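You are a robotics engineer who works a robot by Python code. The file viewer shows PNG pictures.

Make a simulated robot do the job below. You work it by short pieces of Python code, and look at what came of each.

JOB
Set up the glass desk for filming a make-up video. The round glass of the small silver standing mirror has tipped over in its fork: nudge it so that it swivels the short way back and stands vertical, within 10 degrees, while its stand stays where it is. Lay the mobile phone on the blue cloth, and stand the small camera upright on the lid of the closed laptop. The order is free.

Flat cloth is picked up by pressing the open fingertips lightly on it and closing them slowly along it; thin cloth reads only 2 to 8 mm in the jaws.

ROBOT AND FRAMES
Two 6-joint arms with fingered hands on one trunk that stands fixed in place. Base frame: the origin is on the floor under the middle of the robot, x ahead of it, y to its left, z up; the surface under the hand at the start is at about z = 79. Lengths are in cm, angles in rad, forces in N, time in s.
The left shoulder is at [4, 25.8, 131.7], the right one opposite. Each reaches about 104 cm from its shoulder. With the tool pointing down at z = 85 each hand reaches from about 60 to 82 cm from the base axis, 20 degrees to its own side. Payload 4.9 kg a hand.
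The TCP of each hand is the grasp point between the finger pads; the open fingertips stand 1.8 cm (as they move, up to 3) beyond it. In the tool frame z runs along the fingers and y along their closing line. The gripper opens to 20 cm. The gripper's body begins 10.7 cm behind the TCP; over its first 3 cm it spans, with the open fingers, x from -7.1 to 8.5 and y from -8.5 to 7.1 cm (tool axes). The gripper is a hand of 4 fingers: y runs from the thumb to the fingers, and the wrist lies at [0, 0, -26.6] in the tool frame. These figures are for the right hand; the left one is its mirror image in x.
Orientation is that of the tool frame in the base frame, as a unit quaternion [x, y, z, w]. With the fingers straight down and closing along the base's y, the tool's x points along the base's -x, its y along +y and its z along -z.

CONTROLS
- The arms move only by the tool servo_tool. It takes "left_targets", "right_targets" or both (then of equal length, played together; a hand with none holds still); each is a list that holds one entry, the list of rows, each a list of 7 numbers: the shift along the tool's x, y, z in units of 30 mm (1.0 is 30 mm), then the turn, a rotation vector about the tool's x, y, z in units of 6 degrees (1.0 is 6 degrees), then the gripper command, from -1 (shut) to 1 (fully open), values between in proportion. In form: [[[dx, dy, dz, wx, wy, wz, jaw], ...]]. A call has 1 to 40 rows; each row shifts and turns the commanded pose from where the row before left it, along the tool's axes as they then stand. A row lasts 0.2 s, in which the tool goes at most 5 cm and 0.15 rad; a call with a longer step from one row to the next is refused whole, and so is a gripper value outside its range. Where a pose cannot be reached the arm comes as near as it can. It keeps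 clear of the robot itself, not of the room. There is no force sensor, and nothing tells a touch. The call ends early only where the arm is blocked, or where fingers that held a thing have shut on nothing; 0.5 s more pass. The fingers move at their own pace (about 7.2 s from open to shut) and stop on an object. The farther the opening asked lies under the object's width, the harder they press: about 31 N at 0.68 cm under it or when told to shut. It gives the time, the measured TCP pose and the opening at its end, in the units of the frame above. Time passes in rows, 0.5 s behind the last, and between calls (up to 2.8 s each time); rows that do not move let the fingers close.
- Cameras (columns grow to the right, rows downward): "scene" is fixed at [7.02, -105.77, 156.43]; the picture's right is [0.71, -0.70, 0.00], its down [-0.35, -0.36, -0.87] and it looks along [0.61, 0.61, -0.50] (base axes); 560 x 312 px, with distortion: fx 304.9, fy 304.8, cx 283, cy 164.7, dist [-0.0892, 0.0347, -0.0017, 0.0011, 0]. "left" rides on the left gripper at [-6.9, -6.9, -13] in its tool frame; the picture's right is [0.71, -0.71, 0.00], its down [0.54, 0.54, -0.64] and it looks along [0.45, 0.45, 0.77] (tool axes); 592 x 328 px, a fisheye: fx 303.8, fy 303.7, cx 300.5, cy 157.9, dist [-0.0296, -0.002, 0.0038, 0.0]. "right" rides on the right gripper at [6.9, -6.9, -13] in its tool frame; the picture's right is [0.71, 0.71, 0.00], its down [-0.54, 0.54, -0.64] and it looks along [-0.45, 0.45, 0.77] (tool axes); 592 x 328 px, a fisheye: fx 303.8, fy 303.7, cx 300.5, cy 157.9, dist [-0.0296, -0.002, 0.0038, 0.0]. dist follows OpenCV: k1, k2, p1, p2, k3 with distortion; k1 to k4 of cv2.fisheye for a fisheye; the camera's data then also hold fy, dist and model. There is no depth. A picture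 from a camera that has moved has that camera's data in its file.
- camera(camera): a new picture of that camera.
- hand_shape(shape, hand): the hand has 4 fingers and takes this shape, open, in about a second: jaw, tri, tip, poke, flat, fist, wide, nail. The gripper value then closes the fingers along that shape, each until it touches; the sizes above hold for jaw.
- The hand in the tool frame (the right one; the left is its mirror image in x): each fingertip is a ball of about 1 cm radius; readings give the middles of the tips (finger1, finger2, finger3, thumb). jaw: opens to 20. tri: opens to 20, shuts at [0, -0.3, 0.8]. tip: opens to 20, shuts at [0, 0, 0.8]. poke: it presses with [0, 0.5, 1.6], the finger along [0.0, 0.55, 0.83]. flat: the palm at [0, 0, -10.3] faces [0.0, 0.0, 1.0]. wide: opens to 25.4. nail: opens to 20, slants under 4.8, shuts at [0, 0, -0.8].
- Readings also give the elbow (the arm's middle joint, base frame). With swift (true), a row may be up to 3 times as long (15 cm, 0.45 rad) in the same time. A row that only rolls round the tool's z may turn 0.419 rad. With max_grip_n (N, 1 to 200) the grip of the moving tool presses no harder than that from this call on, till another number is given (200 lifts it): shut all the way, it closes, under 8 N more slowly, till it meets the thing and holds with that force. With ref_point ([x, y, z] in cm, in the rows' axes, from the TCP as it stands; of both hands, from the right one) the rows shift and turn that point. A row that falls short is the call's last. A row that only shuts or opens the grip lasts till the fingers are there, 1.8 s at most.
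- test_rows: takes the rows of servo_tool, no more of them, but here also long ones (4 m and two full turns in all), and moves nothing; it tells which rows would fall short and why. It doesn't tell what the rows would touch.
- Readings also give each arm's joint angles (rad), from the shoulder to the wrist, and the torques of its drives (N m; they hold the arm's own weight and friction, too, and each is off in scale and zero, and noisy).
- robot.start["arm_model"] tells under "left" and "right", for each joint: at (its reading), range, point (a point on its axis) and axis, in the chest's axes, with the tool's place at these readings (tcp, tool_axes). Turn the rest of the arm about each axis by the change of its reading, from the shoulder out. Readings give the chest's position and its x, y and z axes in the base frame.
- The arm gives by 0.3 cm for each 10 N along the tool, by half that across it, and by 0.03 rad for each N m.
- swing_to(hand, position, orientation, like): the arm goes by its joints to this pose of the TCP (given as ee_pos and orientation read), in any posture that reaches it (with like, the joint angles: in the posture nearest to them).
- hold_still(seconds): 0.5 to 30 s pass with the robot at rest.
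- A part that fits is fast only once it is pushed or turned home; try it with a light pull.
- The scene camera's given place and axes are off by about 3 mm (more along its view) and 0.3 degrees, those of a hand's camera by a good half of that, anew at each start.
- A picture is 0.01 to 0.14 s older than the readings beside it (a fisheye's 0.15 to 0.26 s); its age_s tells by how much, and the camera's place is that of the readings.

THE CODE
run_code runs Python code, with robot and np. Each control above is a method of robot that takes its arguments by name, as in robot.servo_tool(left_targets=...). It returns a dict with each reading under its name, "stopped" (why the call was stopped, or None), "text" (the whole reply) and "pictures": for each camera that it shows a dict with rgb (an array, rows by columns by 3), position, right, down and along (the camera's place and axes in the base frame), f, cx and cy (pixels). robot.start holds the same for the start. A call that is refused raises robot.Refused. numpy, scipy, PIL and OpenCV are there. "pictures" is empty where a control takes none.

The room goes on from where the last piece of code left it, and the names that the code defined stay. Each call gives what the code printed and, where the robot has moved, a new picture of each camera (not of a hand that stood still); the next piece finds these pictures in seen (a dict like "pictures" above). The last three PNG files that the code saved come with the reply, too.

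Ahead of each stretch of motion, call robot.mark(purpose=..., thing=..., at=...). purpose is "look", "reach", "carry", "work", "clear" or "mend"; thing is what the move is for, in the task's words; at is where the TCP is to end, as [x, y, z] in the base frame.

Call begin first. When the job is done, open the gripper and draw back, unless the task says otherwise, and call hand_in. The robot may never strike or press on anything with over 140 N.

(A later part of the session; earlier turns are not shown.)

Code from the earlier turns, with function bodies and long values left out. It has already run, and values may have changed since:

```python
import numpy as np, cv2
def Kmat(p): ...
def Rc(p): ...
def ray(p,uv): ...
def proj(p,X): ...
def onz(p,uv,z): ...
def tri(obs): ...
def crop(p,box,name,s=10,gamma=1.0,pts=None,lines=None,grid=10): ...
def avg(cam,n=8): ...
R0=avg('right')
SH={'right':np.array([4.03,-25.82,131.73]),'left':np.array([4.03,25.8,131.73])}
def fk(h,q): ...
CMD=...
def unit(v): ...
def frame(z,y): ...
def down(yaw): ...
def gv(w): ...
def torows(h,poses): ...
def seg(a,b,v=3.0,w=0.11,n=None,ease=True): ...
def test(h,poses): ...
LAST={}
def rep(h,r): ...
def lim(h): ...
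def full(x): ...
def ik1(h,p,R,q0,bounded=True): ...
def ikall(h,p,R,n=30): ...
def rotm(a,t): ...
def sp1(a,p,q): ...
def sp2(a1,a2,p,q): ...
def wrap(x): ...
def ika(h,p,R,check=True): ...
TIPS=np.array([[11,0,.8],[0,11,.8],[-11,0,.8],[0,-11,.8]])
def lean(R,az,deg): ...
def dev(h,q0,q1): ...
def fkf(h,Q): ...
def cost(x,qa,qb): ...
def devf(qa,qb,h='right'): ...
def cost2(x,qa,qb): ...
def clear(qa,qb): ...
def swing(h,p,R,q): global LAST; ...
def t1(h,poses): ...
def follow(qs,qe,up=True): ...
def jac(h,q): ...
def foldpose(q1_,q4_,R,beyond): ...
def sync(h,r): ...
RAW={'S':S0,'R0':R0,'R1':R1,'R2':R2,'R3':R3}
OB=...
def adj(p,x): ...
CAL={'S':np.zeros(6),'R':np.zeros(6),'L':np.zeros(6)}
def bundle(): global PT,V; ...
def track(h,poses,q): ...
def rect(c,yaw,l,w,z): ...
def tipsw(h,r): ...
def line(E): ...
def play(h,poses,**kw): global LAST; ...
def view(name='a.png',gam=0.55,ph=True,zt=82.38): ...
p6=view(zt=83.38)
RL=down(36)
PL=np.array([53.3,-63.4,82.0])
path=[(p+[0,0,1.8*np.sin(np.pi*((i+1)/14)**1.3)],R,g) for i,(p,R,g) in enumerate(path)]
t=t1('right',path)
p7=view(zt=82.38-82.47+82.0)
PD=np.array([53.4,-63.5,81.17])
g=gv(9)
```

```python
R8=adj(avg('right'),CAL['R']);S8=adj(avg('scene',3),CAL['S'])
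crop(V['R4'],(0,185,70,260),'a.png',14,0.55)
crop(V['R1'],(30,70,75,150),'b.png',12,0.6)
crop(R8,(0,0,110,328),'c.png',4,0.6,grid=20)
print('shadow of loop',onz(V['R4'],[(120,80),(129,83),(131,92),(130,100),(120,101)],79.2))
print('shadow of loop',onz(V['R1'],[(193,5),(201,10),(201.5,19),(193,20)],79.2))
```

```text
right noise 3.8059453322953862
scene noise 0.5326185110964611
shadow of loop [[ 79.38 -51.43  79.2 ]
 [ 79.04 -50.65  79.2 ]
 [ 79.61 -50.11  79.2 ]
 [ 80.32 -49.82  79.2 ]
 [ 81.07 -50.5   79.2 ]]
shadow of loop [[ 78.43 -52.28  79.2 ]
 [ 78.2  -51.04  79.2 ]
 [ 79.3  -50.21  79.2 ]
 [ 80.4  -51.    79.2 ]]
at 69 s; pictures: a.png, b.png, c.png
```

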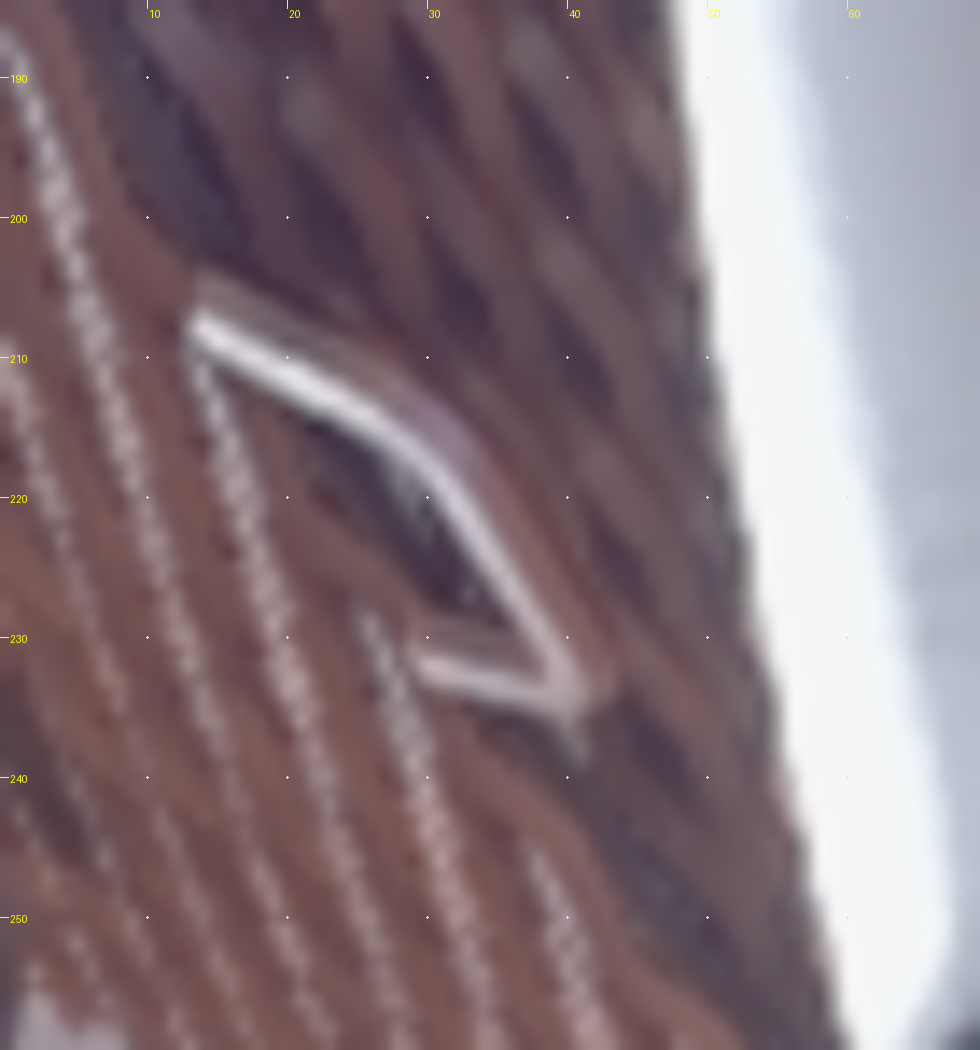

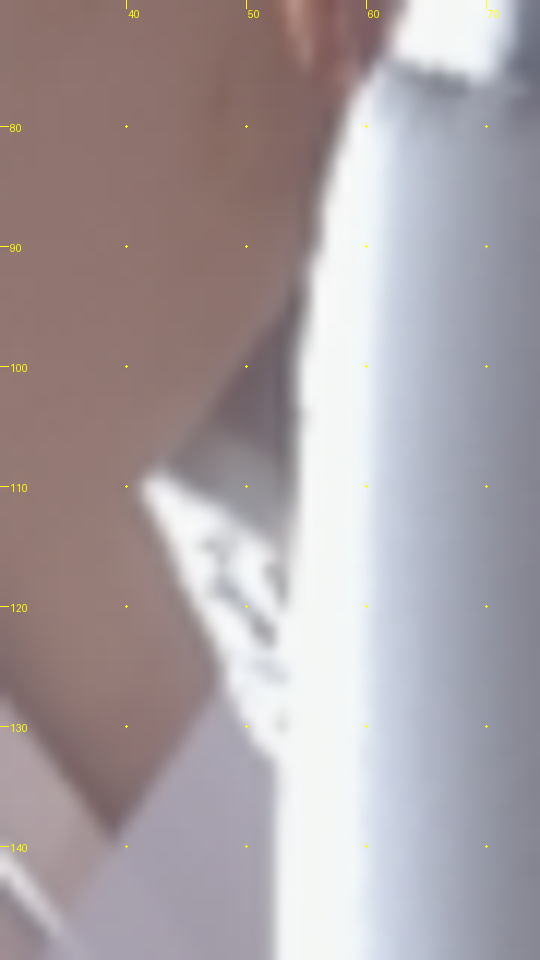

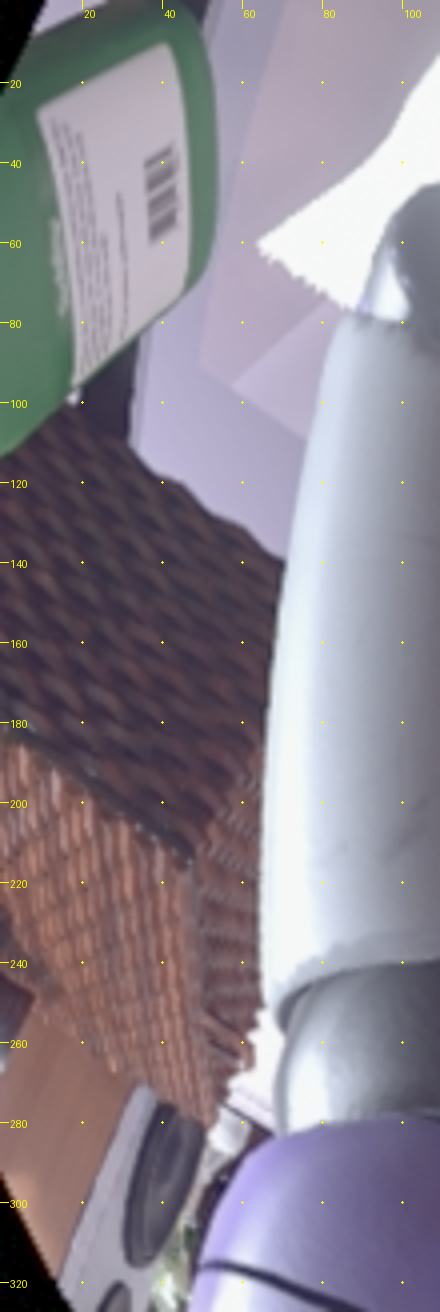

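```python
def campose(h,p,R):
    sx=1 if h=='right' else -1;q=dict(R0)
    q['position']=np.array(p)+R@[6.9*sx,-6.9,-13];q['right']=R@[.7071,.7071*sx,0];q['down']=R@[-.5417*sx,.5417,-.6428];q['along']=R@[-.4545*sx,.4545,.766];return q
print(tri([(V['S'],(371.8,182.6)),(V['R1'],(41.3,109))]))
print('loop',tri([(V['S'],(332.5,195)),(V['R4'],(31,216.5)),(V['R0'],(181.5,172))]),tri([(V['S'],(332.8,192)),(V['R4'],(41,233))]))
print('box NL',tri([(V['S'],(337,213.5)),(R8,(47,215.5)),(V['R0'],(156.5,142))]))
print('bottle label',tri([(V['S'],(365,262.5)),(R8,(41,10))]))
KP=np.array([[95.2,-60.2,95.4],[104,-59.5,95.4],[96.2,-62.4,89.5],[87.5,-51.5,89],[87.5,-71.8,89.5]])
for p in ([76,-49,101],[80,-50,103]):
  for yaw in (-10,-25,-40):
    for az,ln in((-30,35),(-50,40),(-30,50),(-50,55)):
        R=lean(down(yaw),az,ln);Q=[q for q in ika('right',p,R) if q[1]<1.5 and q[5]<0]
        print(p,yaw,az,ln,proj(campose('right',p,R),KP).round().astype(int).tolist(),Q[0] if Q else None)
```

```text
(array([ 96.5 , -62.31,  95.4 ]), [array([-0. , -0.2]), array([ 0.1, -0.6])])
loop (array([ 87.12, -51.92,  89.18]), [array([ 0.1, -0.1]), array([-1.4, -0.9]), array([0.6, 0. ])]) (array([ 88.91, -50.65,  89.11]), [array([-0. , -0.1]), array([-0. , -0.7])])
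box NL (array([ 79.1 , -60.07,  89.45]), [array([ 0.3, -0.2]), array([-0.4,  0.7]), array([ 0.4, -0.6])])
bottle label (array([ 74.38, -75.81,  80.51]), [array([-0.1,  0.2]), array([-0.6,  0.5])])
[76, -49, 101] -10 -30 35 [[185, 97], [183, 127], [204, 61], [295, 81], [164, -23]] [ 0.62  0.36  0.    1.48  0.67 -1.88 -0.91]
[76, -49, 101] -10 -50 40 [[204, 111], [198, 144], [228, 83], [312, 110], [203, -7]] [ 0.65  0.22  0.    1.42  0.32 -1.91 -0.95]
[76, -49, 101] -10 -30 50 [[225, 67], [225, 93], [249, 33], [333, 66], [211, -52]] [ 0.44  0.35  0.    1.64  0.39 -1.56 -0.97]
[76, -49, 101] -10 -50 55 [[247, 96], [241, 126], [277, 72], [349, 111], [259, -18]] [ 0.51  0.15  0.    1.52 -0.06 -1.62 -1.02]
[76, -49, 101] -25 -30 35 [[206, 120], [214, 148], [218, 82], [306, 81], [157, 12]] [ 0.62  0.36  0.    1.48  0.67 -1.88 -0.64]
[76, -49, 101] -25 -50 40 [[228, 129], [232, 161], [247, 97], [329, 106], [200, 18]] [ 0.65  0.22  0.    1.42  0.32 -1.91 -0.69]
[76, -49, 101] -25 -30 50 [[238, 83], [247, 107], [255, 45], [338, 58], [194, -26]] [ 0.44  0.35  0.    1.64  0.39 -1.56 -0.71]
[76, -49, 101] -25 -50 55 [[266, 106], [270, 136], [291, 76], [365, 98], [250, -6]] [ 0.51  0.15  0.    1.52 -0.06 -1.62 -0.76]
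[76, -49, 101] -40 -30 35 [[231, 137], [248, 162], [236, 98], [316, 79], [160, 46]] [ 0.62  0.36  0.    1.48  0.67 -1.88 -0.38]
[76, -49, 101] -40 -50 40 [[254, 141], [268, 171], [268, 106], [344, 98], [203, 42]] [ 0.65  0.22  0.    1.42  0.32 -1.91 -0.43]
[76, -49, 101] -40 -30 50 [[254, 95], [272, 116], [263, 55], [341, 49], [185, 3]] [ 0.44  0.35  0.    1.64  0.39 -1.56 -0.45]
[76, -49, 101] -40 -50 55 [[287, 111], [300, 139], [306, 76], [377, 83], [245, 7]] [ 0.51  0.15  0.    1.52 -0.06 -1.62 -0.49]
[80, -50, 103] -10 -30 35 [[208, 75], [201, 111], [226, 41], [330, 59], [188, -51]] [ 0.76  0.33  0.    1.3   0.61 -1.82 -0.98]
[80, -50, 103] -10 -50 40 [[229, 92], [218, 130], [252, 65], [348, 90], [229, -30]] [ 0.79  0.21  0.    1.25  0.27 -1.83 -1.  ]
[80, -50, 103] -10 -30 50 [[247, 50], [242, 81], [272, 15], [369, 48], [234, -77]] [ 0.57  0.33  0.    1.49  0.37 -1.52 -1.02]
[80, -50, 103] -10 -50 55 [[271, 82], [260, 116], [301, 57], [386, 97], [284, -38]] [ 0.64  0.16  0.    1.37 -0.08 -1.57 -1.04]
[80, -50, 103] -25 -30 35 [[221, 95], [226, 129], [233, 57], [333, 52], [171, -19]] [ 0.76  0.33  0.    1.3   0.61 -1.82 -0.71]
[80, -50, 103] -25 -50 40 [[246, 106], [247, 144], [265, 74], [358, 79], [217, -10]] [ 0.79  0.21  0.    1.25  0.27 -1.83 -0.73]
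[80, -50, 103] -25 -30 50 [[253, 61], [260, 92], [270, 23], [367, 32], [207, -55]] [ 0.57  0.33  0.    1.49  0.37 -1.52 -0.76]
[80, -50, 103] -25 -50 55 [[284, 87], [285, 122], [310, 56], [396, 76], [267, -32]] [ 0.64  0.16  0.    1.37 -0.08 -1.57 -0.78]
[80, -50, 103] -40 -30 35 [[239, 110], [255, 142], [244, 72], [333, 44], [164, 15]] [ 0.76  0.33  0.    1.3   0.61 -1.82 -0.45]
[80, -50, 103] -40 -50 40 [[265, 116], [278, 152], [279, 81], [365, 64], [211, 12]] [ 0.79  0.21  0.    1.25  0.27 -1.83 -0.47]
[80, -50, 103] -40 -30 50 [[262, 71], [279, 99], [271, 30], [361, 16], [188, -27]] [ 0.57  0.33  0.    1.49  0.37 -1.52 -0.5 ]
[80, -50, 103] -40 -50 55 [[298, 89], [311, 123], [318, 53], [401, 53], [253, -21]] [ 0.64  0.16  0.    1.37 -0.08 -1.57 -0.51]
at 69 s; pictures: none, as the robot has not moved
```

```python
TD=np.array([np.cos(np.radians(36)),np.sin(np.radians(36)),0]);ND=np.array([-TD[1],TD[0],0])
def handpts(h,p,R,tips):
    sx=1 if h=='right' else -1;P=[];rad=[]
    for t in np.array(tips,float):
        d=unit([t[0],t[1],0]);rr=np.hypot(t[0],t[1]);b=d*5.6+[0,0,-10.5];k=d*max(6.8,5.0+rr*.45)+[0,0,-5.5];k2=d*(rr+max(0,1.8-rr*.15))+[0,0,t[2]-2]
        for a,c in((b,k),(k,k2),(k2,t)):
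            for s in(0,.33,.66,1):P.append(a+(c-a)*s);rad.append(1.15)
    for a in np.linspace(0,2*np.pi,12,endpoint=False):P.append([5.2*np.cos(a),5.2*np.sin(a),-13]);rad.append(2.3)
    P.append([7.6*sx,-7.6,-14.2]);rad.append(3);P.append([0,0,-26.6]);rad.append(5)
    return np.array(p)+np.array(P)@R.T,np.array(rad)
def dbox(P,c,yaw,hs):
    q=np.abs((P-c)@rotm([0,0,1],np.radians(yaw)))-hs;return np.linalg.norm(np.maximum(q,0),axis=1)+np.minimum(q.max(1),0)
OBJ={'box':[np.array([79.1,-60.07,84.3])+11.6*TD-7.2*ND,36,[11.7,7.3,5.2]],'lap':[np.array([68.7,-34.5,80.3]),23.25,[11.2,16.3,1.15]],'bottle':[np.array([76,-77,92]),36,[5.5,4.5,13]],
'spkN':[np.array([49.8,-82.2,92])-8*TD-7*ND,36,[8.3,8.5,13]],'spkF':[np.array([110.8,-44.2,92])+8*TD-7*ND,36,[8.3,8.5,13]],'cam':[np.array([100,-59.7,92.45]),20,[4.5,1.25,3]],'mirror':[np.array([85.6,-14.7,95]),40,[7,6,17]],'desk':[np.array([70,-50,74.2]),36,[80,30,5]]}
def clr(h,poses,tips,skip=()):
    out={}
    for k,o in OBJ.items():
        if k in skip: continue
        out[k]=round(float(min((dbox(P,*o)-rad).min() for P,rad in(handpts(h,p,R,tips) for p,R,g in poses))),1)
    return out
RK=lean(down(-25),-40,50);PK=np.array([80,-50,102.5]);g=gv(9)
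n=18;path=seg(CMD['right'],(PK,RK,g),n=n)
path=[(p+np.array([0,1.5,1.5])*np.sin(np.pi*((i+1)/n)),R,g) for i,(p,R,g) in enumerate(path)]
c=clr('right',path,LAST['right_fingertips']);t=t1('right',path);print(c,t)
if t.startswith('every') and min(c.values())>3:
    robot.mark(purpose='reach',thing='small camera',at=[float(x) for x in PK])
    r=play('right',path)
    RAW['R9']=avg('right',12);R9=adj(RAW['R9'],CAL['R'])
    crop(R9,(215,25,385,165),'a.png',8,0.65)
```

```text
{'box': 9.8, 'lap': 7.6, 'bottle': 12.6, 'spkN': 7.1, 'spkF': 23.5, 'cam': 17.3, 'mirror': 15.6, 'desk': 7.5} every row is in reach
t 73.2 right [80.05, -49.9, 102.69] err [0.05 0.1  0.19] rot err [0.11 0.14 0.17] w 8.94
 tips [[14.69, 0.0, -1.29], [-0.02, 5.44, 0.79], [-14.39, 0.0, -1.12], [0.02, -5.42, 0.72]]
 q [0.623, 0.243, 0.0, 1.426, 0.192, -1.59, -0.771] tau [28.92, 6.3, -0.4, 12.87, -0.97, 0.64, 0.09] elbow [27.75, -34.92, 103.93]
right noise 5.312675082126565
at 73 s; pictures: scene, right, a.png
```

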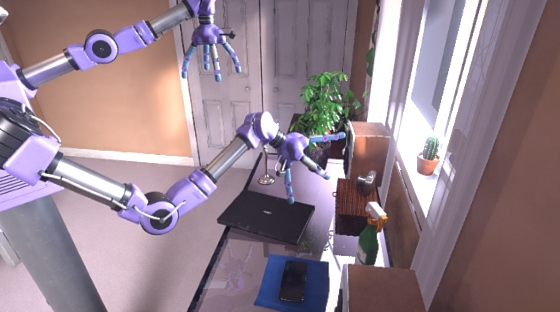

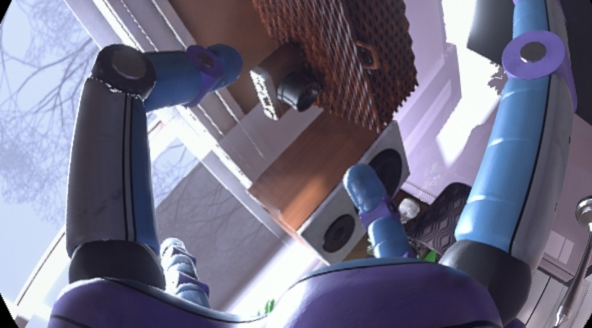

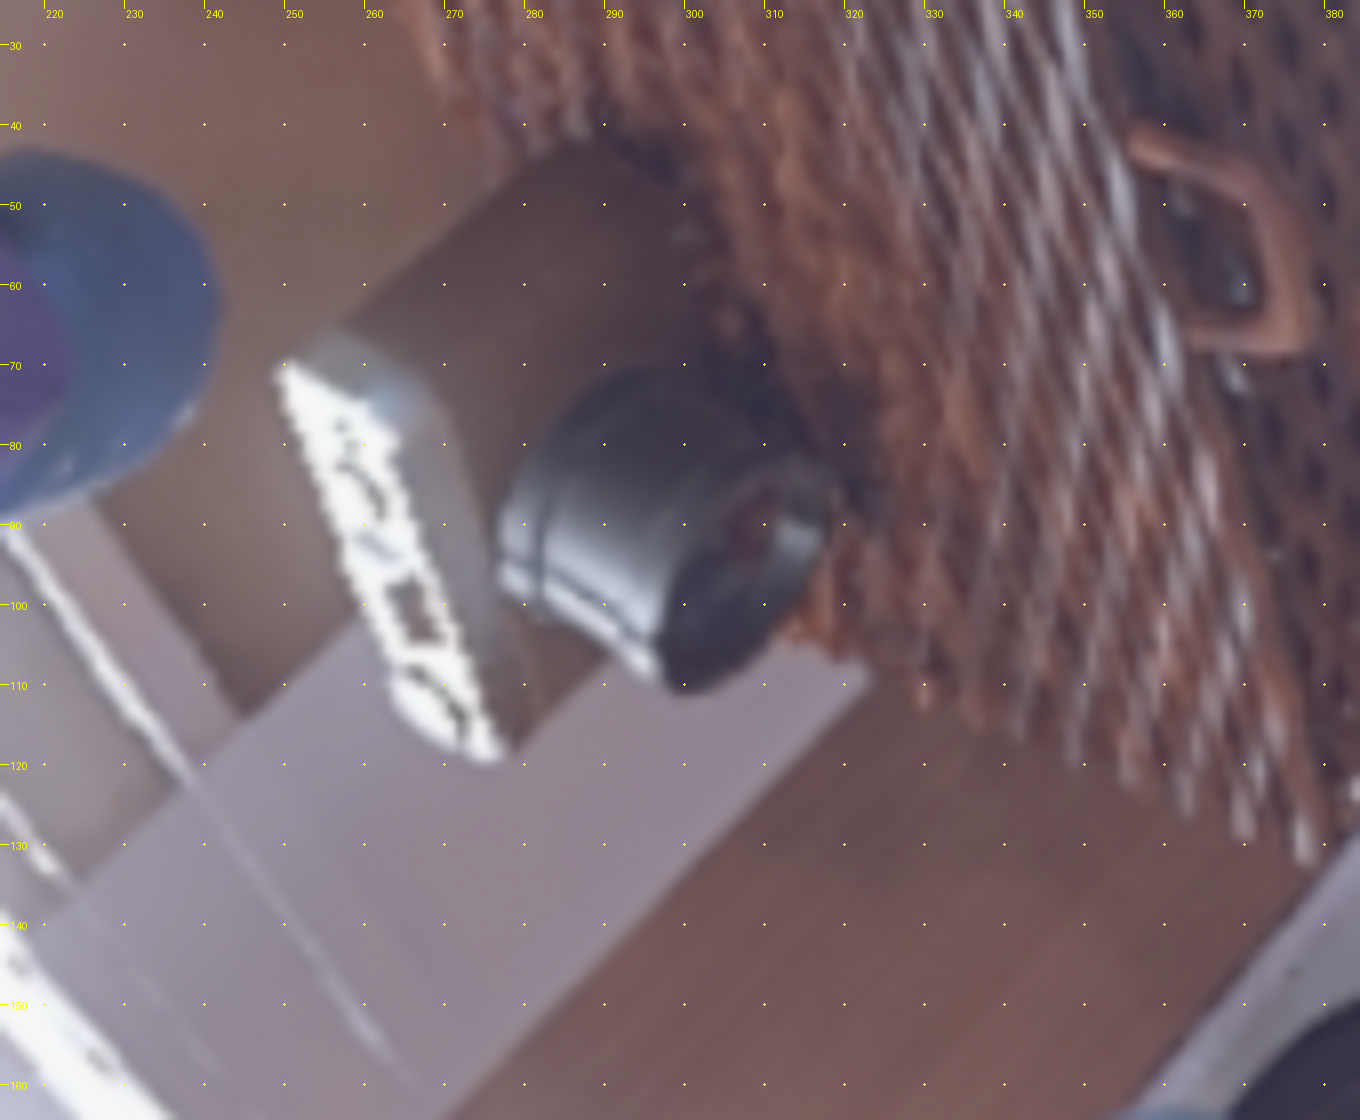

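```python
OB['camNB']=dict(S=(371.8,182.6),R1=(41.3,109),R9=(249.3,69.5))
OB['loopA']=dict(S=(332.5,195),R4=(31,216.5),R0=(181.5,172),R9=(371,48))
OB['loopB']=dict(S=(332.8,192),R4=(41,233),R9=(376,66.5))
OB['boxFL']=dict(S=(337.5,178),R0=(195,203),R9=(380,133))
bundle();R9=V['R9']
def cammodel(c,yaw,Lc=8.8,T=2.4,H=5.8,la=4.2,lz=2.6,lr=2.05,ll=3.0,R=None):
    R=rotm([0,0,1],np.radians(yaw)) if R is None else R;Ls=[]
    C=[[-Lc/2,-T/2],[Lc/2,-T/2],[Lc/2,T/2],[-Lc/2,T/2],[-Lc/2,-T/2]]
    for z in(0,H):Ls.append([[*q,z] for q in C])
    for q in C[:4]:Ls.append([[*q,0],[*q,H]])
    for y in(T/2,T/2+ll):Ls.append([[la-Lc/2+lr*np.cos(a),y,lz+lr*np.sin(a)] for a in np.linspace(0,2*np.pi,25)])
    return [np.array(l)@R.T+c for l in Ls]
print(onz(R9,[(249.3,69.5),(264,78),(277.5,119.5),(264,112)],95.3),onz(V['S'],[(371.8,182.6),(364.5,181.3),(369.5,169.7),(376.3,171.3)],95.3))
print(onz(R9,[(286,41),(301,50)],89.5))
print(tri([(R9,(307.5,96)),(V['R0'],(164,201)),(V['S'],(356.8,181.3))]))
CC=np.array([100.1,-59.7,89.5]);M=cammodel(CC,19)
crop(R9,(235,30,335,130),'a.png',10,0.6,lines=M);crop(V['S'],(350,163,385,203),'b.png',20,0.7,lines=M,grid=5)
```

```text
S [-0.06 -0.18 -0.21  0.29  0.04 -0.15]
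R [ 0.07  0.16 -0.02 -0.2   0.01 -0.06]
L [-0. -0.  0. -0.  0. -0.]
logo [ 68.94 -34.38  81.34] {'S': 0.1, 'R0': 0.5, 'R1': 0.0, 'R2': 0.2, 'R3': 0.3, 'R4': 0.3}
spot1 [ 58.04 -35.71  81.34] {'S': 0.1, 'R0': 0.1, 'R2': 0.0, 'R3': 0.1}
spot2 [ 56.98 -31.83  81.28] {'S': 0.1, 'R0': 0.2, 'R2': 0.1, 'R3': 0.0}
spot3 [ 77.74 -31.17  81.33] {'S': 0.4, 'R0': 0.3, 'R1': 0.2, 'R2': 0.1, 'R3': 0.2, 'R4': 0.2}
spot4 [ 74.24 -33.15  81.34] {'R0': 0.5, 'R1': 0.2, 'R2': 0.2, 'R3': 0.1, 'R4': 0.0}
lapFR [ 85.44 -44.97  81.3 ] {'S': 0.5, 'R0': 0.4, 'R1': 0.4, 'R2': 0.5, 'R3': 0.1, 'R4': 0.8}
lapNL [ 52.04 -23.9   81.19] {'S': 0.6, 'R0': 0.2, 'R2': 0.3}
phcam [ 63.48 -41.55  82.31] {'R1': 0.1, 'R2': 0.3, 'R3': 0.1, 'R4': 0.2}
desk [103.35   9.56  79.02] {'S': 0.2, 'R0': 0.1, 'R1': 0.5, 'R2': 0.2, 'R3': 0.2}
pivN [ 81.07 -18.29 106.11] {'S': 0.1, 'R0': 1.3, 'R2': 2.6, 'R3': 1.0}
knob [183.04  80.91  83.84] {'S': 0.2, 'R2': 0.4, 'R3': 0.3}
camNB [ 96.41 -62.22  95.31] {'S': 0.1, 'R1': 0.4, 'R9': 0.3}
loopA [ 86.99 -51.87  89.15] {'S': 0.1, 'R4': 0.9, 'R0': 0.6, 'R9': 1.0}
loopB [ 88.76 -50.63  89.12] {'S': 0.1, 'R4': 0.2, 'R9': 0.3}
boxFL [ 98.27 -45.59  89.35] {'S': 0.8, 'R0': 2.3, 'R9': 0.8}
[[ 96.33 -62.18  95.3 ]
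 [ 95.35 -59.69  95.3 ]
 [104.03 -57.07  95.3 ]
 [105.7  -59.68  95.3 ]] [[ 96.46 -62.23  95.3 ]
 [ 95.28 -59.82  95.3 ]
 [104.06 -56.6   95.3 ]
 [104.9  -59.17  95.3 ]]
[[ 95.62 -61.65  89.5 ]
 [ 95.1  -59.22  89.5 ]]
(array([ 97.91, -55.19,  92.22]), [array([ 0.5, -1. ]), array([ 0. , -0.2]), array([ 0.1, -0.5])])
at 73 s; pictures: a.png, b.png
```

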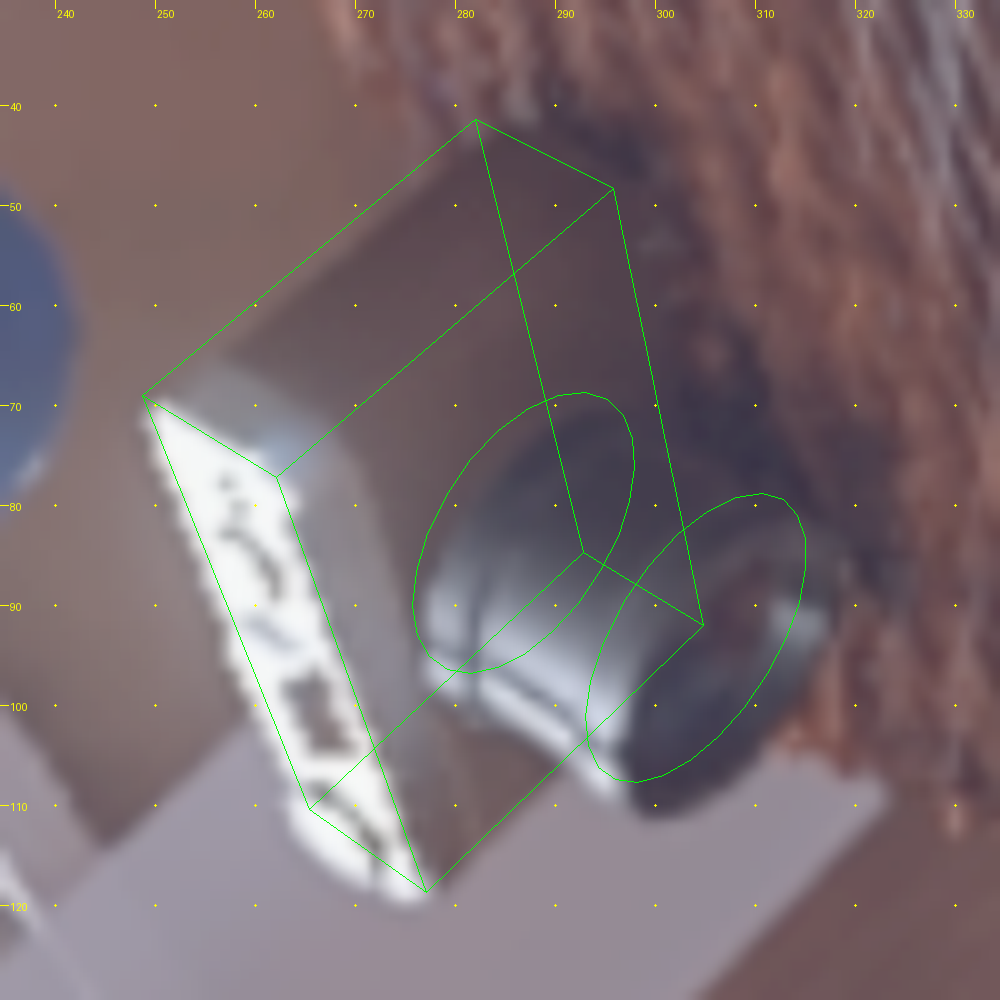

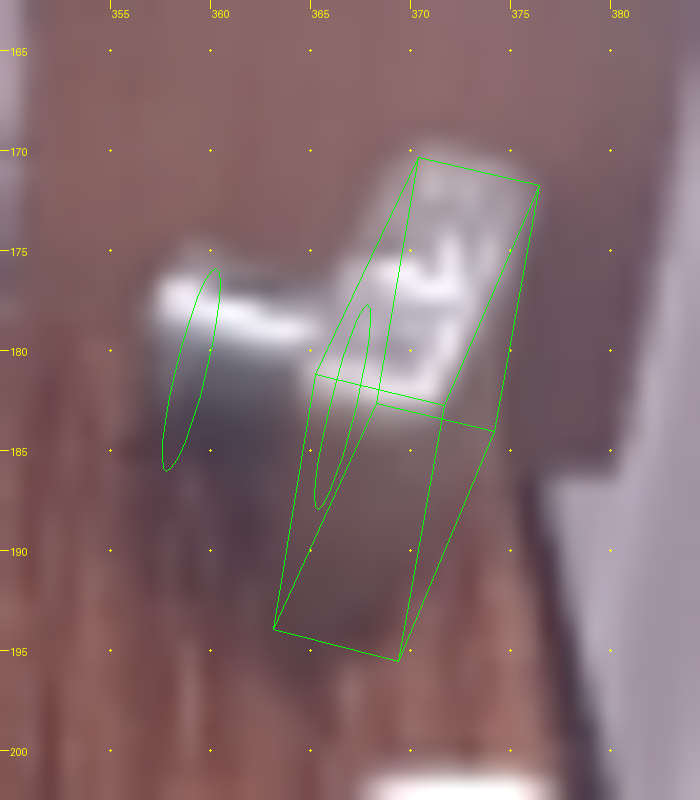

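```python
pt=adj(campose('right',[0,0,0],np.eye(3)),CAL['R'])
def onplane(p,uv,n,d):
    v=ray(p,uv);o=np.array(p['position']);return o+v*np.asarray((d-o@n)/(v@n))[...,None]
print('knuckle',onplane(pt,[(208,111),(142,74),(122,65),(104,58)],np.array([1.,0,0]),1.2))
print('distal',onplane(pt,[(271,108),(222,73),(204,62),(130,4)],np.array([1.,0,0]),1.1))
print('far speaker n,t',[ (X@ND,X@TD,X) for X in [tri([(V['S'],(355,135.5)),(R9,(296,233))])[0]]])
print('cactus',tri([(V['S'],(426,172)),(V['R3'],(41,285))]))
crop(R9,(90,0,420,280),'a.png',5,0.7,grid=20)
# reach probe
u=unit(np.array([96,-57,104])-SH['right'])
for d in (76.9,77.1,77.2,77.3,77.4,77.5,77.7):
    R=frame(unit(u+[0,0,.35]),[0,1,0]);print(d,t1('right',[(SH['right']+u*d+26.57*R[:,2],R,1.0)]))
```

```text
knuckle [[ 1.2  -5.39 -4.83]
 [ 1.2  -7.88 -5.37]
 [ 1.2  -8.57 -5.62]
 [ 1.2  -9.15 -5.88]]
distal [[  1.1   -2.84  -1.58]
 [  1.1   -5.54  -1.88]
 [  1.1   -6.44  -2.09]
 [  1.1  -10.55  -2.02]]
far speaker n,t [(np.float64(-100.56647770405247), np.float64(62.74600403500754), array([109.87, -44.48, 104.54]))]
cactus (array([104.62, -77.31, 103.44]), [array([-0.5, -1.4]), array([-1.8, -1.6])])
76.9 right hand would fall short: row 1 (row 1: the arm is stretched; short by 1.7 cm and 0.07 rad; another posture of the arm reaches the last pose)
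77.1 right hand would fall short: row 1 (row 1: the arm is stretched; short by 1.7 cm and 0.07 rad; another posture of the arm reaches the last pose)
77.2 right hand would fall short: row 1 (row 1: the arm is stretched; short by 1.7 cm and 0.07 rad; another posture of the arm reaches the last pose)
77.3 right hand would fall short: row 1 (row 1: the arm is stretched; short by 1.7 cm and 0.07 rad; another posture of the arm reaches the last pose)
77.4 right hand would fall short: row 1 (row 1: the arm is stretched; short by 2.3 cm and 0.087 rad; another posture of the arm reaches the last pose)
77.5 right hand would fall short: row 1 (row 1: the arm is stretched; short by 2.4 cm and 0.087 rad; another posture of the arm reaches the last pose)
77.7 right hand would fall short: row 1 (row 1: the arm is stretched; short by 2.4 cm and 0.087 rad; no clear posture reaches the last pose from here)
at 73 s; pictures: scene, a.png
```

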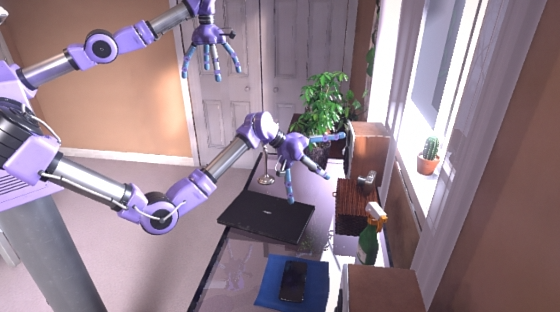

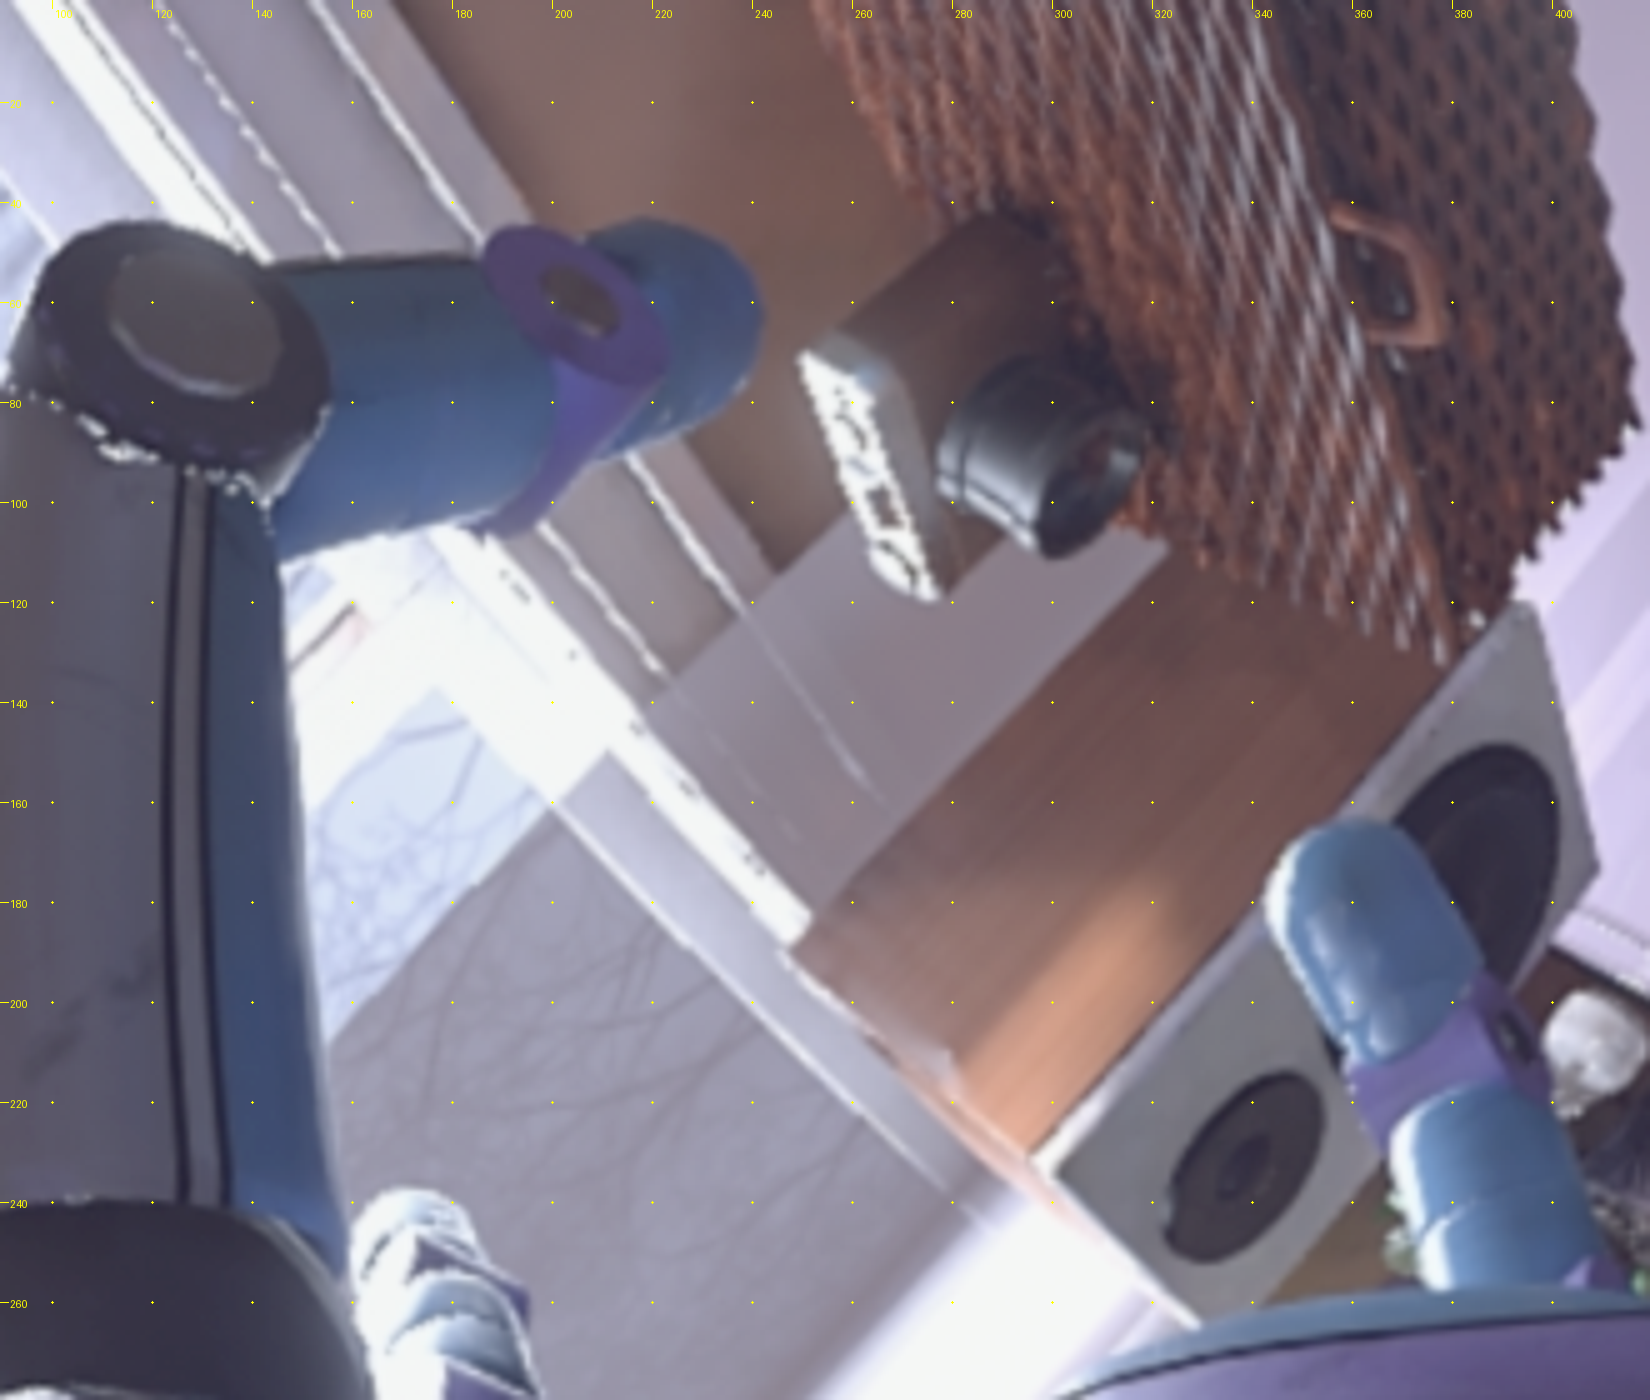

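```python
R=frame(unit(u+[0,0,.35]),[0,1,0])
ds=[72,73,74,74.5,75,75.3,75.6,75.9,76.1,76.3,76.5,76.65,76.8,76.9,77.0,77.1,77.15,77.2,77.25,77.3,77.33,77.36,77.4]
for R in (frame(unit(u+[0,0,.35]),[0,1,0]),frame(u,[0,1,0]),frame(unit(u-[0,0,.3]),[0,1,0])):
    ps=[(SH['right']+u*d+26.57*R[:,2],R,1.0) for d in ds]
    print(t1('right',ps))
    print(track('right',seg(CMD['right'],ps[0])+ps,np.array(LAST['right_joint angles']))[-len(ds)::3])
```

```text
every row is in reach
[[ 0.78  0.35  0.    0.92 -0.7  -0.15 -0.53]
 [ 0.89  0.34  0.    0.72 -1.57 -0.09  0.28]
 [ 0.95  0.33  0.    0.6  -2.26 -0.1   0.96]
 [ 1.    0.33  0.    0.5  -2.58 -0.14  1.28]
 [ 1.05  0.32  0.    0.41 -2.74 -0.19  1.44]
 [ 1.09  0.32  0.    0.34 -2.81 -0.23  1.53]
 [ 1.12  0.32  0.    0.28 -2.85 -0.25  1.57]
 [ 1.16  0.32  0.    0.21 -2.89 -0.29  1.62]]
every row is in reach
[[ 0.78  0.35  0.    0.92  0.13 -0.52 -1.27]
 [ 0.89  0.34  0.    0.72  0.1  -0.4  -1.34]
 [ 0.95  0.33  0.    0.6   0.08 -0.34 -1.38]
 [ 1.    0.33  0.    0.5   0.07 -0.28 -1.41]
 [ 1.05  0.32  0.    0.41  0.06 -0.23 -1.44]
 [ 1.09  0.32  0.    0.34  0.05 -0.19 -1.47]
 [ 1.12  0.32  0.    0.28  0.04 -0.16 -1.48]
 [ 1.16  0.32  0.    0.21  0.03 -0.12 -1.51]]
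every row is in reach
[[ 0.78  0.35  0.    0.92  0.32 -0.81 -1.36]
 [ 0.89  0.34  0.    0.72  0.28 -0.7  -1.43]
 [ 0.95  0.33  0.    0.6   0.26 -0.64 -1.47]
 [ 1.    0.33  0.    0.5   0.24 -0.58 -1.5 ]
 [ 1.05  0.32  0.    0.41  0.23 -0.53 -1.53]
 [ 1.09  0.32  0.    0.34  0.22 -0.49 -1.56]
 [ 1.12  0.32  0.    0.28  0.21 -0.46 -1.58]
 [ 1.16  0.32  0.    0.21  0.2  -0.42 -1.6 ]]
at 73 s; pictures: scene
```

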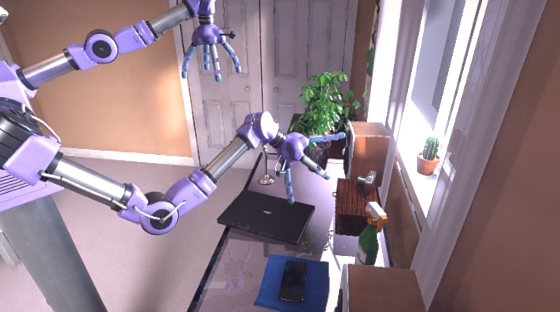

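```python
S_=SH['right']
def pol(rad,az,z): a=np.radians(az);return np.array([S_[0]+rad*np.cos(a),S_[1]+rad*np.sin(a),z])
def topol(X): return np.hypot(*(X[:2]-S_[:2])),np.degrees(np.arctan2(X[1]-S_[1],X[0]-S_[0])),X[2],np.linalg.norm(X-S_)
def aim(Fw,ft,beta,g):
    # tool point ft lies on the line shoulder->Fw ; tool x is beta from down toward right
    u=unit(Fw-S_);rt=unit(np.cross(u,[0,0,1]));dn=np.cross(u,rt);b=np.radians(beta);xd=dn*np.cos(b)+rt*np.sin(b)
    e=unit(np.array(ft)+[0,0,26.57]);ex=unit(np.array([1,0,0])-e*e[0])
    R=np.stack([u,xd,np.cross(u,xd)],1)@np.stack([e,ex,np.cross(e,ex)],1).T
    return (Fw-R@ft,R,g)
F1=np.array([10.95,0,0.8]);LF=np.linalg.norm(F1+[0,0,26.57])
def sph(d,az,z): return pol(np.sqrt((d+LF)**2-(S_[2]-z)**2),az,z)
print(topol(np.array([96.3,-62.25,95.3])),topol(np.array([96.91,-63.1,95])))
CC=np.array([100.15,-59.6,89.5]);OBJ['cam']=[CC+[0,0,2.9],19,[4.5,1.3,2.9]];OBJ['bottle'][0]=np.array([74.5,-77,92])
OBJ['sill']=[45*TD-128*ND+[0,0,90],36,[60,10,14]];OBJ['cactus']=[np.array([104.6,-77.3,110]),36,[4.5,4.5,8]]
ext=[aim(sph(d,-23.2,z),F1,45,1.0) for d,z in((72.8,97.6),(74.2,96.7),(75.3,96),(76.1,95.5),(76.6,95.2),(76.95,95.0),(77.15,94.9),(77.25,94.9),(77.3,94.9))]
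path=seg(CMD['right'],ext[0],n=12)+ext[1:]
print(track('right',path,np.array(LAST['right_joint angles'])));print(clr('right',path,TIPS));print(np.array([p+R@F1 for p,R,g in path]));print(t1('right',path))
```

```text
(np.float64(99.20129938665117), np.float64(-21.545075835885214), np.float64(95.3), np.float64(105.67896053614456)) (np.float64(100.0824300264537), np.float64(-21.869446597923574), np.float64(95.0), np.float64(106.60950098373033))
[[ 0.61  0.25  0.    1.43  0.16 -1.51 -0.82]
 [ 0.6   0.26  0.    1.42  0.13 -1.42 -0.9 ]
 [ 0.58  0.28  0.    1.41  0.1  -1.31 -0.98]
 [ 0.57  0.29  0.    1.39  0.07 -1.18 -1.08]
 [ 0.56  0.32  0.    1.36  0.05 -1.03 -1.18]
 [ 0.56  0.34  0.    1.31  0.04 -0.88 -1.3 ]
 [ 0.57  0.36  0.    1.26  0.04 -0.72 -1.44]
 [ 0.59  0.38  0.    1.19  0.08 -0.56 -1.6 ]
 [ 0.61  0.4   0.    1.11  0.17 -0.42 -1.82]
 [ 0.65  0.41  0.    1.02  0.38 -0.3  -2.13]
 [ 0.69  0.42  0.    0.94  0.76 -0.22 -2.59]
 [ 0.72  0.42  0.    0.86  1.21 -0.21 -3.1 ]
 [ 1.42  0.39  0.   -0.41 -0.66  0.63 -1.99]
 [ 1.36  0.38  0.   -0.3  -0.67  0.58 -1.91]
 [ 1.3   0.38  0.   -0.19 -0.69  0.53 -1.84]
 [ 1.25  0.38  0.   -0.11 -0.71  0.49 -1.78]
 [ 1.21  0.38  0.   -0.04 -0.73  0.46 -1.72]
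 [ 1.18  0.38  0.    0.02 -0.76  0.43 -1.67]
 [ 1.16  0.38  0.    0.05 -0.77  0.42 -1.63]
 [ 1.15  0.38  0.    0.08 -0.79  0.4  -1.61]]
{'box': 4.0, 'lap': 11.2, 'bottle': 2.2, 'spkN': 28.3, 'spkF': 12.1, 'cam': 1.7, 'mirror': 14.3, 'desk': 13.5, 'sill': 7.5, 'cactus': 7.6}
[[ 74.25 -49.07  93.87]
 [ 75.37 -50.24  93.88]
 [ 76.77 -51.65  93.94]
 [ 78.42 -53.22  94.08]
 [ 80.26 -54.88  94.32]
 [ 82.24 -56.57  94.66]
 [ 84.3  -58.2   95.1 ]
 [ 86.34 -59.72  95.61]
 [ 88.29 -61.08  96.16]
 [ 90.05 -62.23  96.7 ]
 [ 91.53 -63.15  97.2 ]
 [ 92.65 -63.8   97.6 ]
 [ 93.72 -64.26  96.7 ]
 [ 94.56 -64.62  96.  ]
 [ 95.18 -64.89  95.5 ]
 [ 95.57 -65.05  95.2 ]
 [ 95.84 -65.17  95.  ]
 [ 96.   -65.24  94.9 ]
 [ 96.1  -65.28  94.9 ]
 [ 96.15 -65.3   94.9 ]]
right hand would fall short: row 13, 14, 15, 17 (row 13: joint 6 at its end (1 is at the shoulder); short by 1.5 cm and 0.0 rad; another posture of the arm reaches the last pose)
at 73 s; pictures: scene
```

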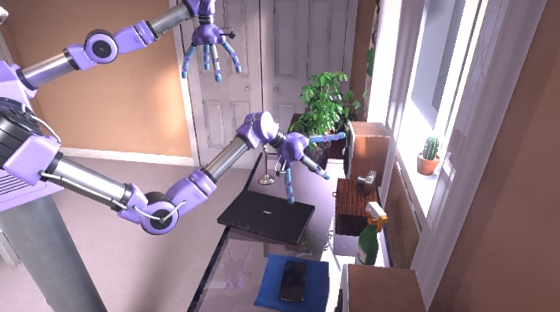

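```python
F3=np.array([-10.95,0,0.8])
def track(h,poses,q):
    out=[]
    for p,R,g in poses:
        Q=[a for a in ika(h,p,R,False) if a[3]>0.165]
        if not Q: out.append(np.full(7,np.nan));continue
        a=min(Q,key=lambda a:np.linalg.norm(wrap(a-q)));q=q+wrap(a-q);out.append(q)
    return np.array(out)
ext=[aim(sph(d,-23.0,z),F3,-135,1.0) for d,z in((72.8,97.6),(74.2,96.7),(75.3,96),(76.1,95.5),(76.6,95.2),(76.95,95.0),(77.15,94.9),(77.25,94.9),(77.3,94.9))]
path=seg(CMD['right'],ext[0],w=0.135)
n=len(path);path=[(p+np.array([0,0,1.5])*np.sin(np.pi*(i+1)/n),R,g) for i,(p,R,g) in enumerate(path)]+ext[1:]
print(track('right',path,np.array(LAST['right_joint angles'])));print(clr('right',path,TIPS),clr('right',[tuple(CMD['right'])],TIPS));print(t1('right',path))
```

```text
[[ 0.63  0.26  0.    1.42  0.23 -1.58 -0.73]
 [ 0.64  0.28  0.    1.42  0.27 -1.58 -0.68]
 [ 0.65  0.3   0.    1.41  0.32 -1.56 -0.62]
 [ 0.65  0.32  0.    1.4   0.38 -1.55 -0.56]
 [ 0.66  0.34  0.    1.39  0.43 -1.52 -0.5 ]
 [ 0.67  0.37  0.    1.37  0.49 -1.48 -0.44]
 [ 0.67  0.39  0.    1.36  0.54 -1.44 -0.37]
 [ 0.67  0.42  0.    1.34  0.59 -1.39 -0.31]
 [ 0.67  0.44  0.    1.32  0.64 -1.32 -0.25]
 [ 0.67  0.46  0.    1.3   0.68 -1.25 -0.19]
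 [ 0.67  0.48  0.    1.28  0.72 -1.18 -0.13]
 [ 0.66  0.49  0.    1.25  0.76 -1.09 -0.08]
 [ 0.66  0.5   0.    1.23  0.79 -1.01 -0.03]
 [ 0.66  0.5   0.    1.2   0.81 -0.92  0.02]
 [ 0.65  0.51  0.    1.17  0.84 -0.83  0.06]
 [ 0.65  0.5   0.    1.14  0.86 -0.74  0.1 ]
 [ 0.66  0.5   0.    1.11  0.88 -0.66  0.13]
 [ 0.66  0.49  0.    1.07  0.91 -0.57  0.16]
 [ 0.67  0.48  0.    1.04  0.93 -0.5   0.18]
 [ 0.68  0.47  0.    1.    0.96 -0.42  0.18]
 [ 0.69  0.45  0.    0.96  1.   -0.36  0.18]
 [ 0.7   0.44  0.    0.93  1.05 -0.3   0.15]
 [ 0.71  0.43  0.    0.89  1.12 -0.25  0.11]
 [ 0.72  0.42  0.    0.86  1.21 -0.21  0.04]
 [ 0.78  0.41  0.    0.75  1.51 -0.2  -0.29]
 [ 0.84  0.4   0.    0.63  1.78 -0.21 -0.58]
 [ 0.9   0.39  0.    0.53  2.   -0.23 -0.82]
 [ 0.94  0.39  0.    0.45  2.14 -0.26 -0.97]
 [ 0.98  0.38  0.    0.38  2.25 -0.28 -1.08]
 [ 1.01  0.38  0.    0.32  2.33 -0.3  -1.16]
 [ 1.03  0.38  0.    0.28  2.37 -0.32 -1.21]
 [ 1.05  0.38  0.    0.26  2.4  -0.33 -1.24]]
{'box': 4.2, 'lap': 11.4, 'bottle': 8.3, 'spkN': 27.4, 'spkF': 11.8, 'cam': 1.4, 'mirror': 14.3, 'desk': 13.7, 'sill': 7.7, 'cactus': 7.7} {'box': 12.4, 'lap': 11.2, 'bottle': 9.3, 'spkN': 31.9, 'spkF': 22.7, 'cam': 17.2, 'mirror': 14.1, 'desk': 13.5, 'sill': 23.6, 'cactus': 24.4}
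every row is in reach
at 73 s; pictures: scene
```

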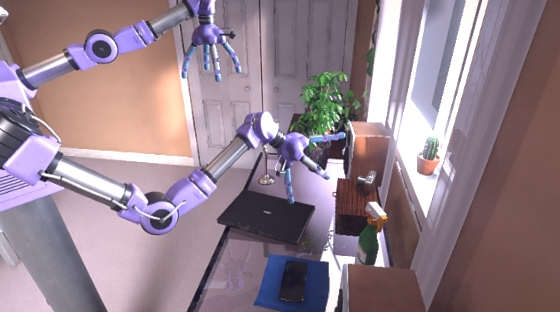

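```python
robot.mark(purpose='reach',thing='small camera',at=[float(x) for x in path[-1][0]])
r=robot.hand_shape(shape='jaw',hand='right');CMD['right'][2]=1.0
r=play('right',path)
T=tipsw('right',r);print(T,topol(T[2]))
RAW['R10']=avg('right',10);R10=adj(RAW['R10'],CAL['R']);S10=adj(avg('scene',3),CAL['S'])
CM=dict(Lc=9.0,T=2.6,H=5.8,la=4.2,lz=2.6,lr=2.05,ll=3.4);M=cammodel(CC,19,**CM)
crop(R10,(120,90,280,250),'a.png',7,0.6,lines=M,pts=T);crop(S10,(335,150,400,205),'b.png',14,0.7,lines=M,pts=T,grid=5)
```

```text
t 81.1 right [96.94, -57.88, 103.23] err [-0.14 -0.15  0.12] rot err [ 0.18  0.08 -0.08] w 19.97
 tips [[11.01, 0.06, 0.81], [-0.08, 10.88, 0.77], [-11.03, 0.01, 0.8], [-0.04, -11.0, 0.82]]
 q [1.044, 0.379, 0.0, 0.271, 2.377, -0.319, -1.215] tau [33.96, 6.73, -0.33, 14.2, 0.37, -0.6, 0.28] elbow [35.77, -39.58, 117.09]
[[ 99.35 -50.88 111.42]
 [ 97.12 -66.18 110.31]
 [ 96.12 -65.16  94.95]
 [ 98.32 -49.79  95.86]] (np.float64(100.14009880814751), np.float64(-23.13237414184503), np.float64(94.9464145398515), np.float64(106.68210510019755))
right noise 3.866343321487599
scene noise 0.5321582618977568
at 81 s; pictures: scene, right, a.png, b.png
```

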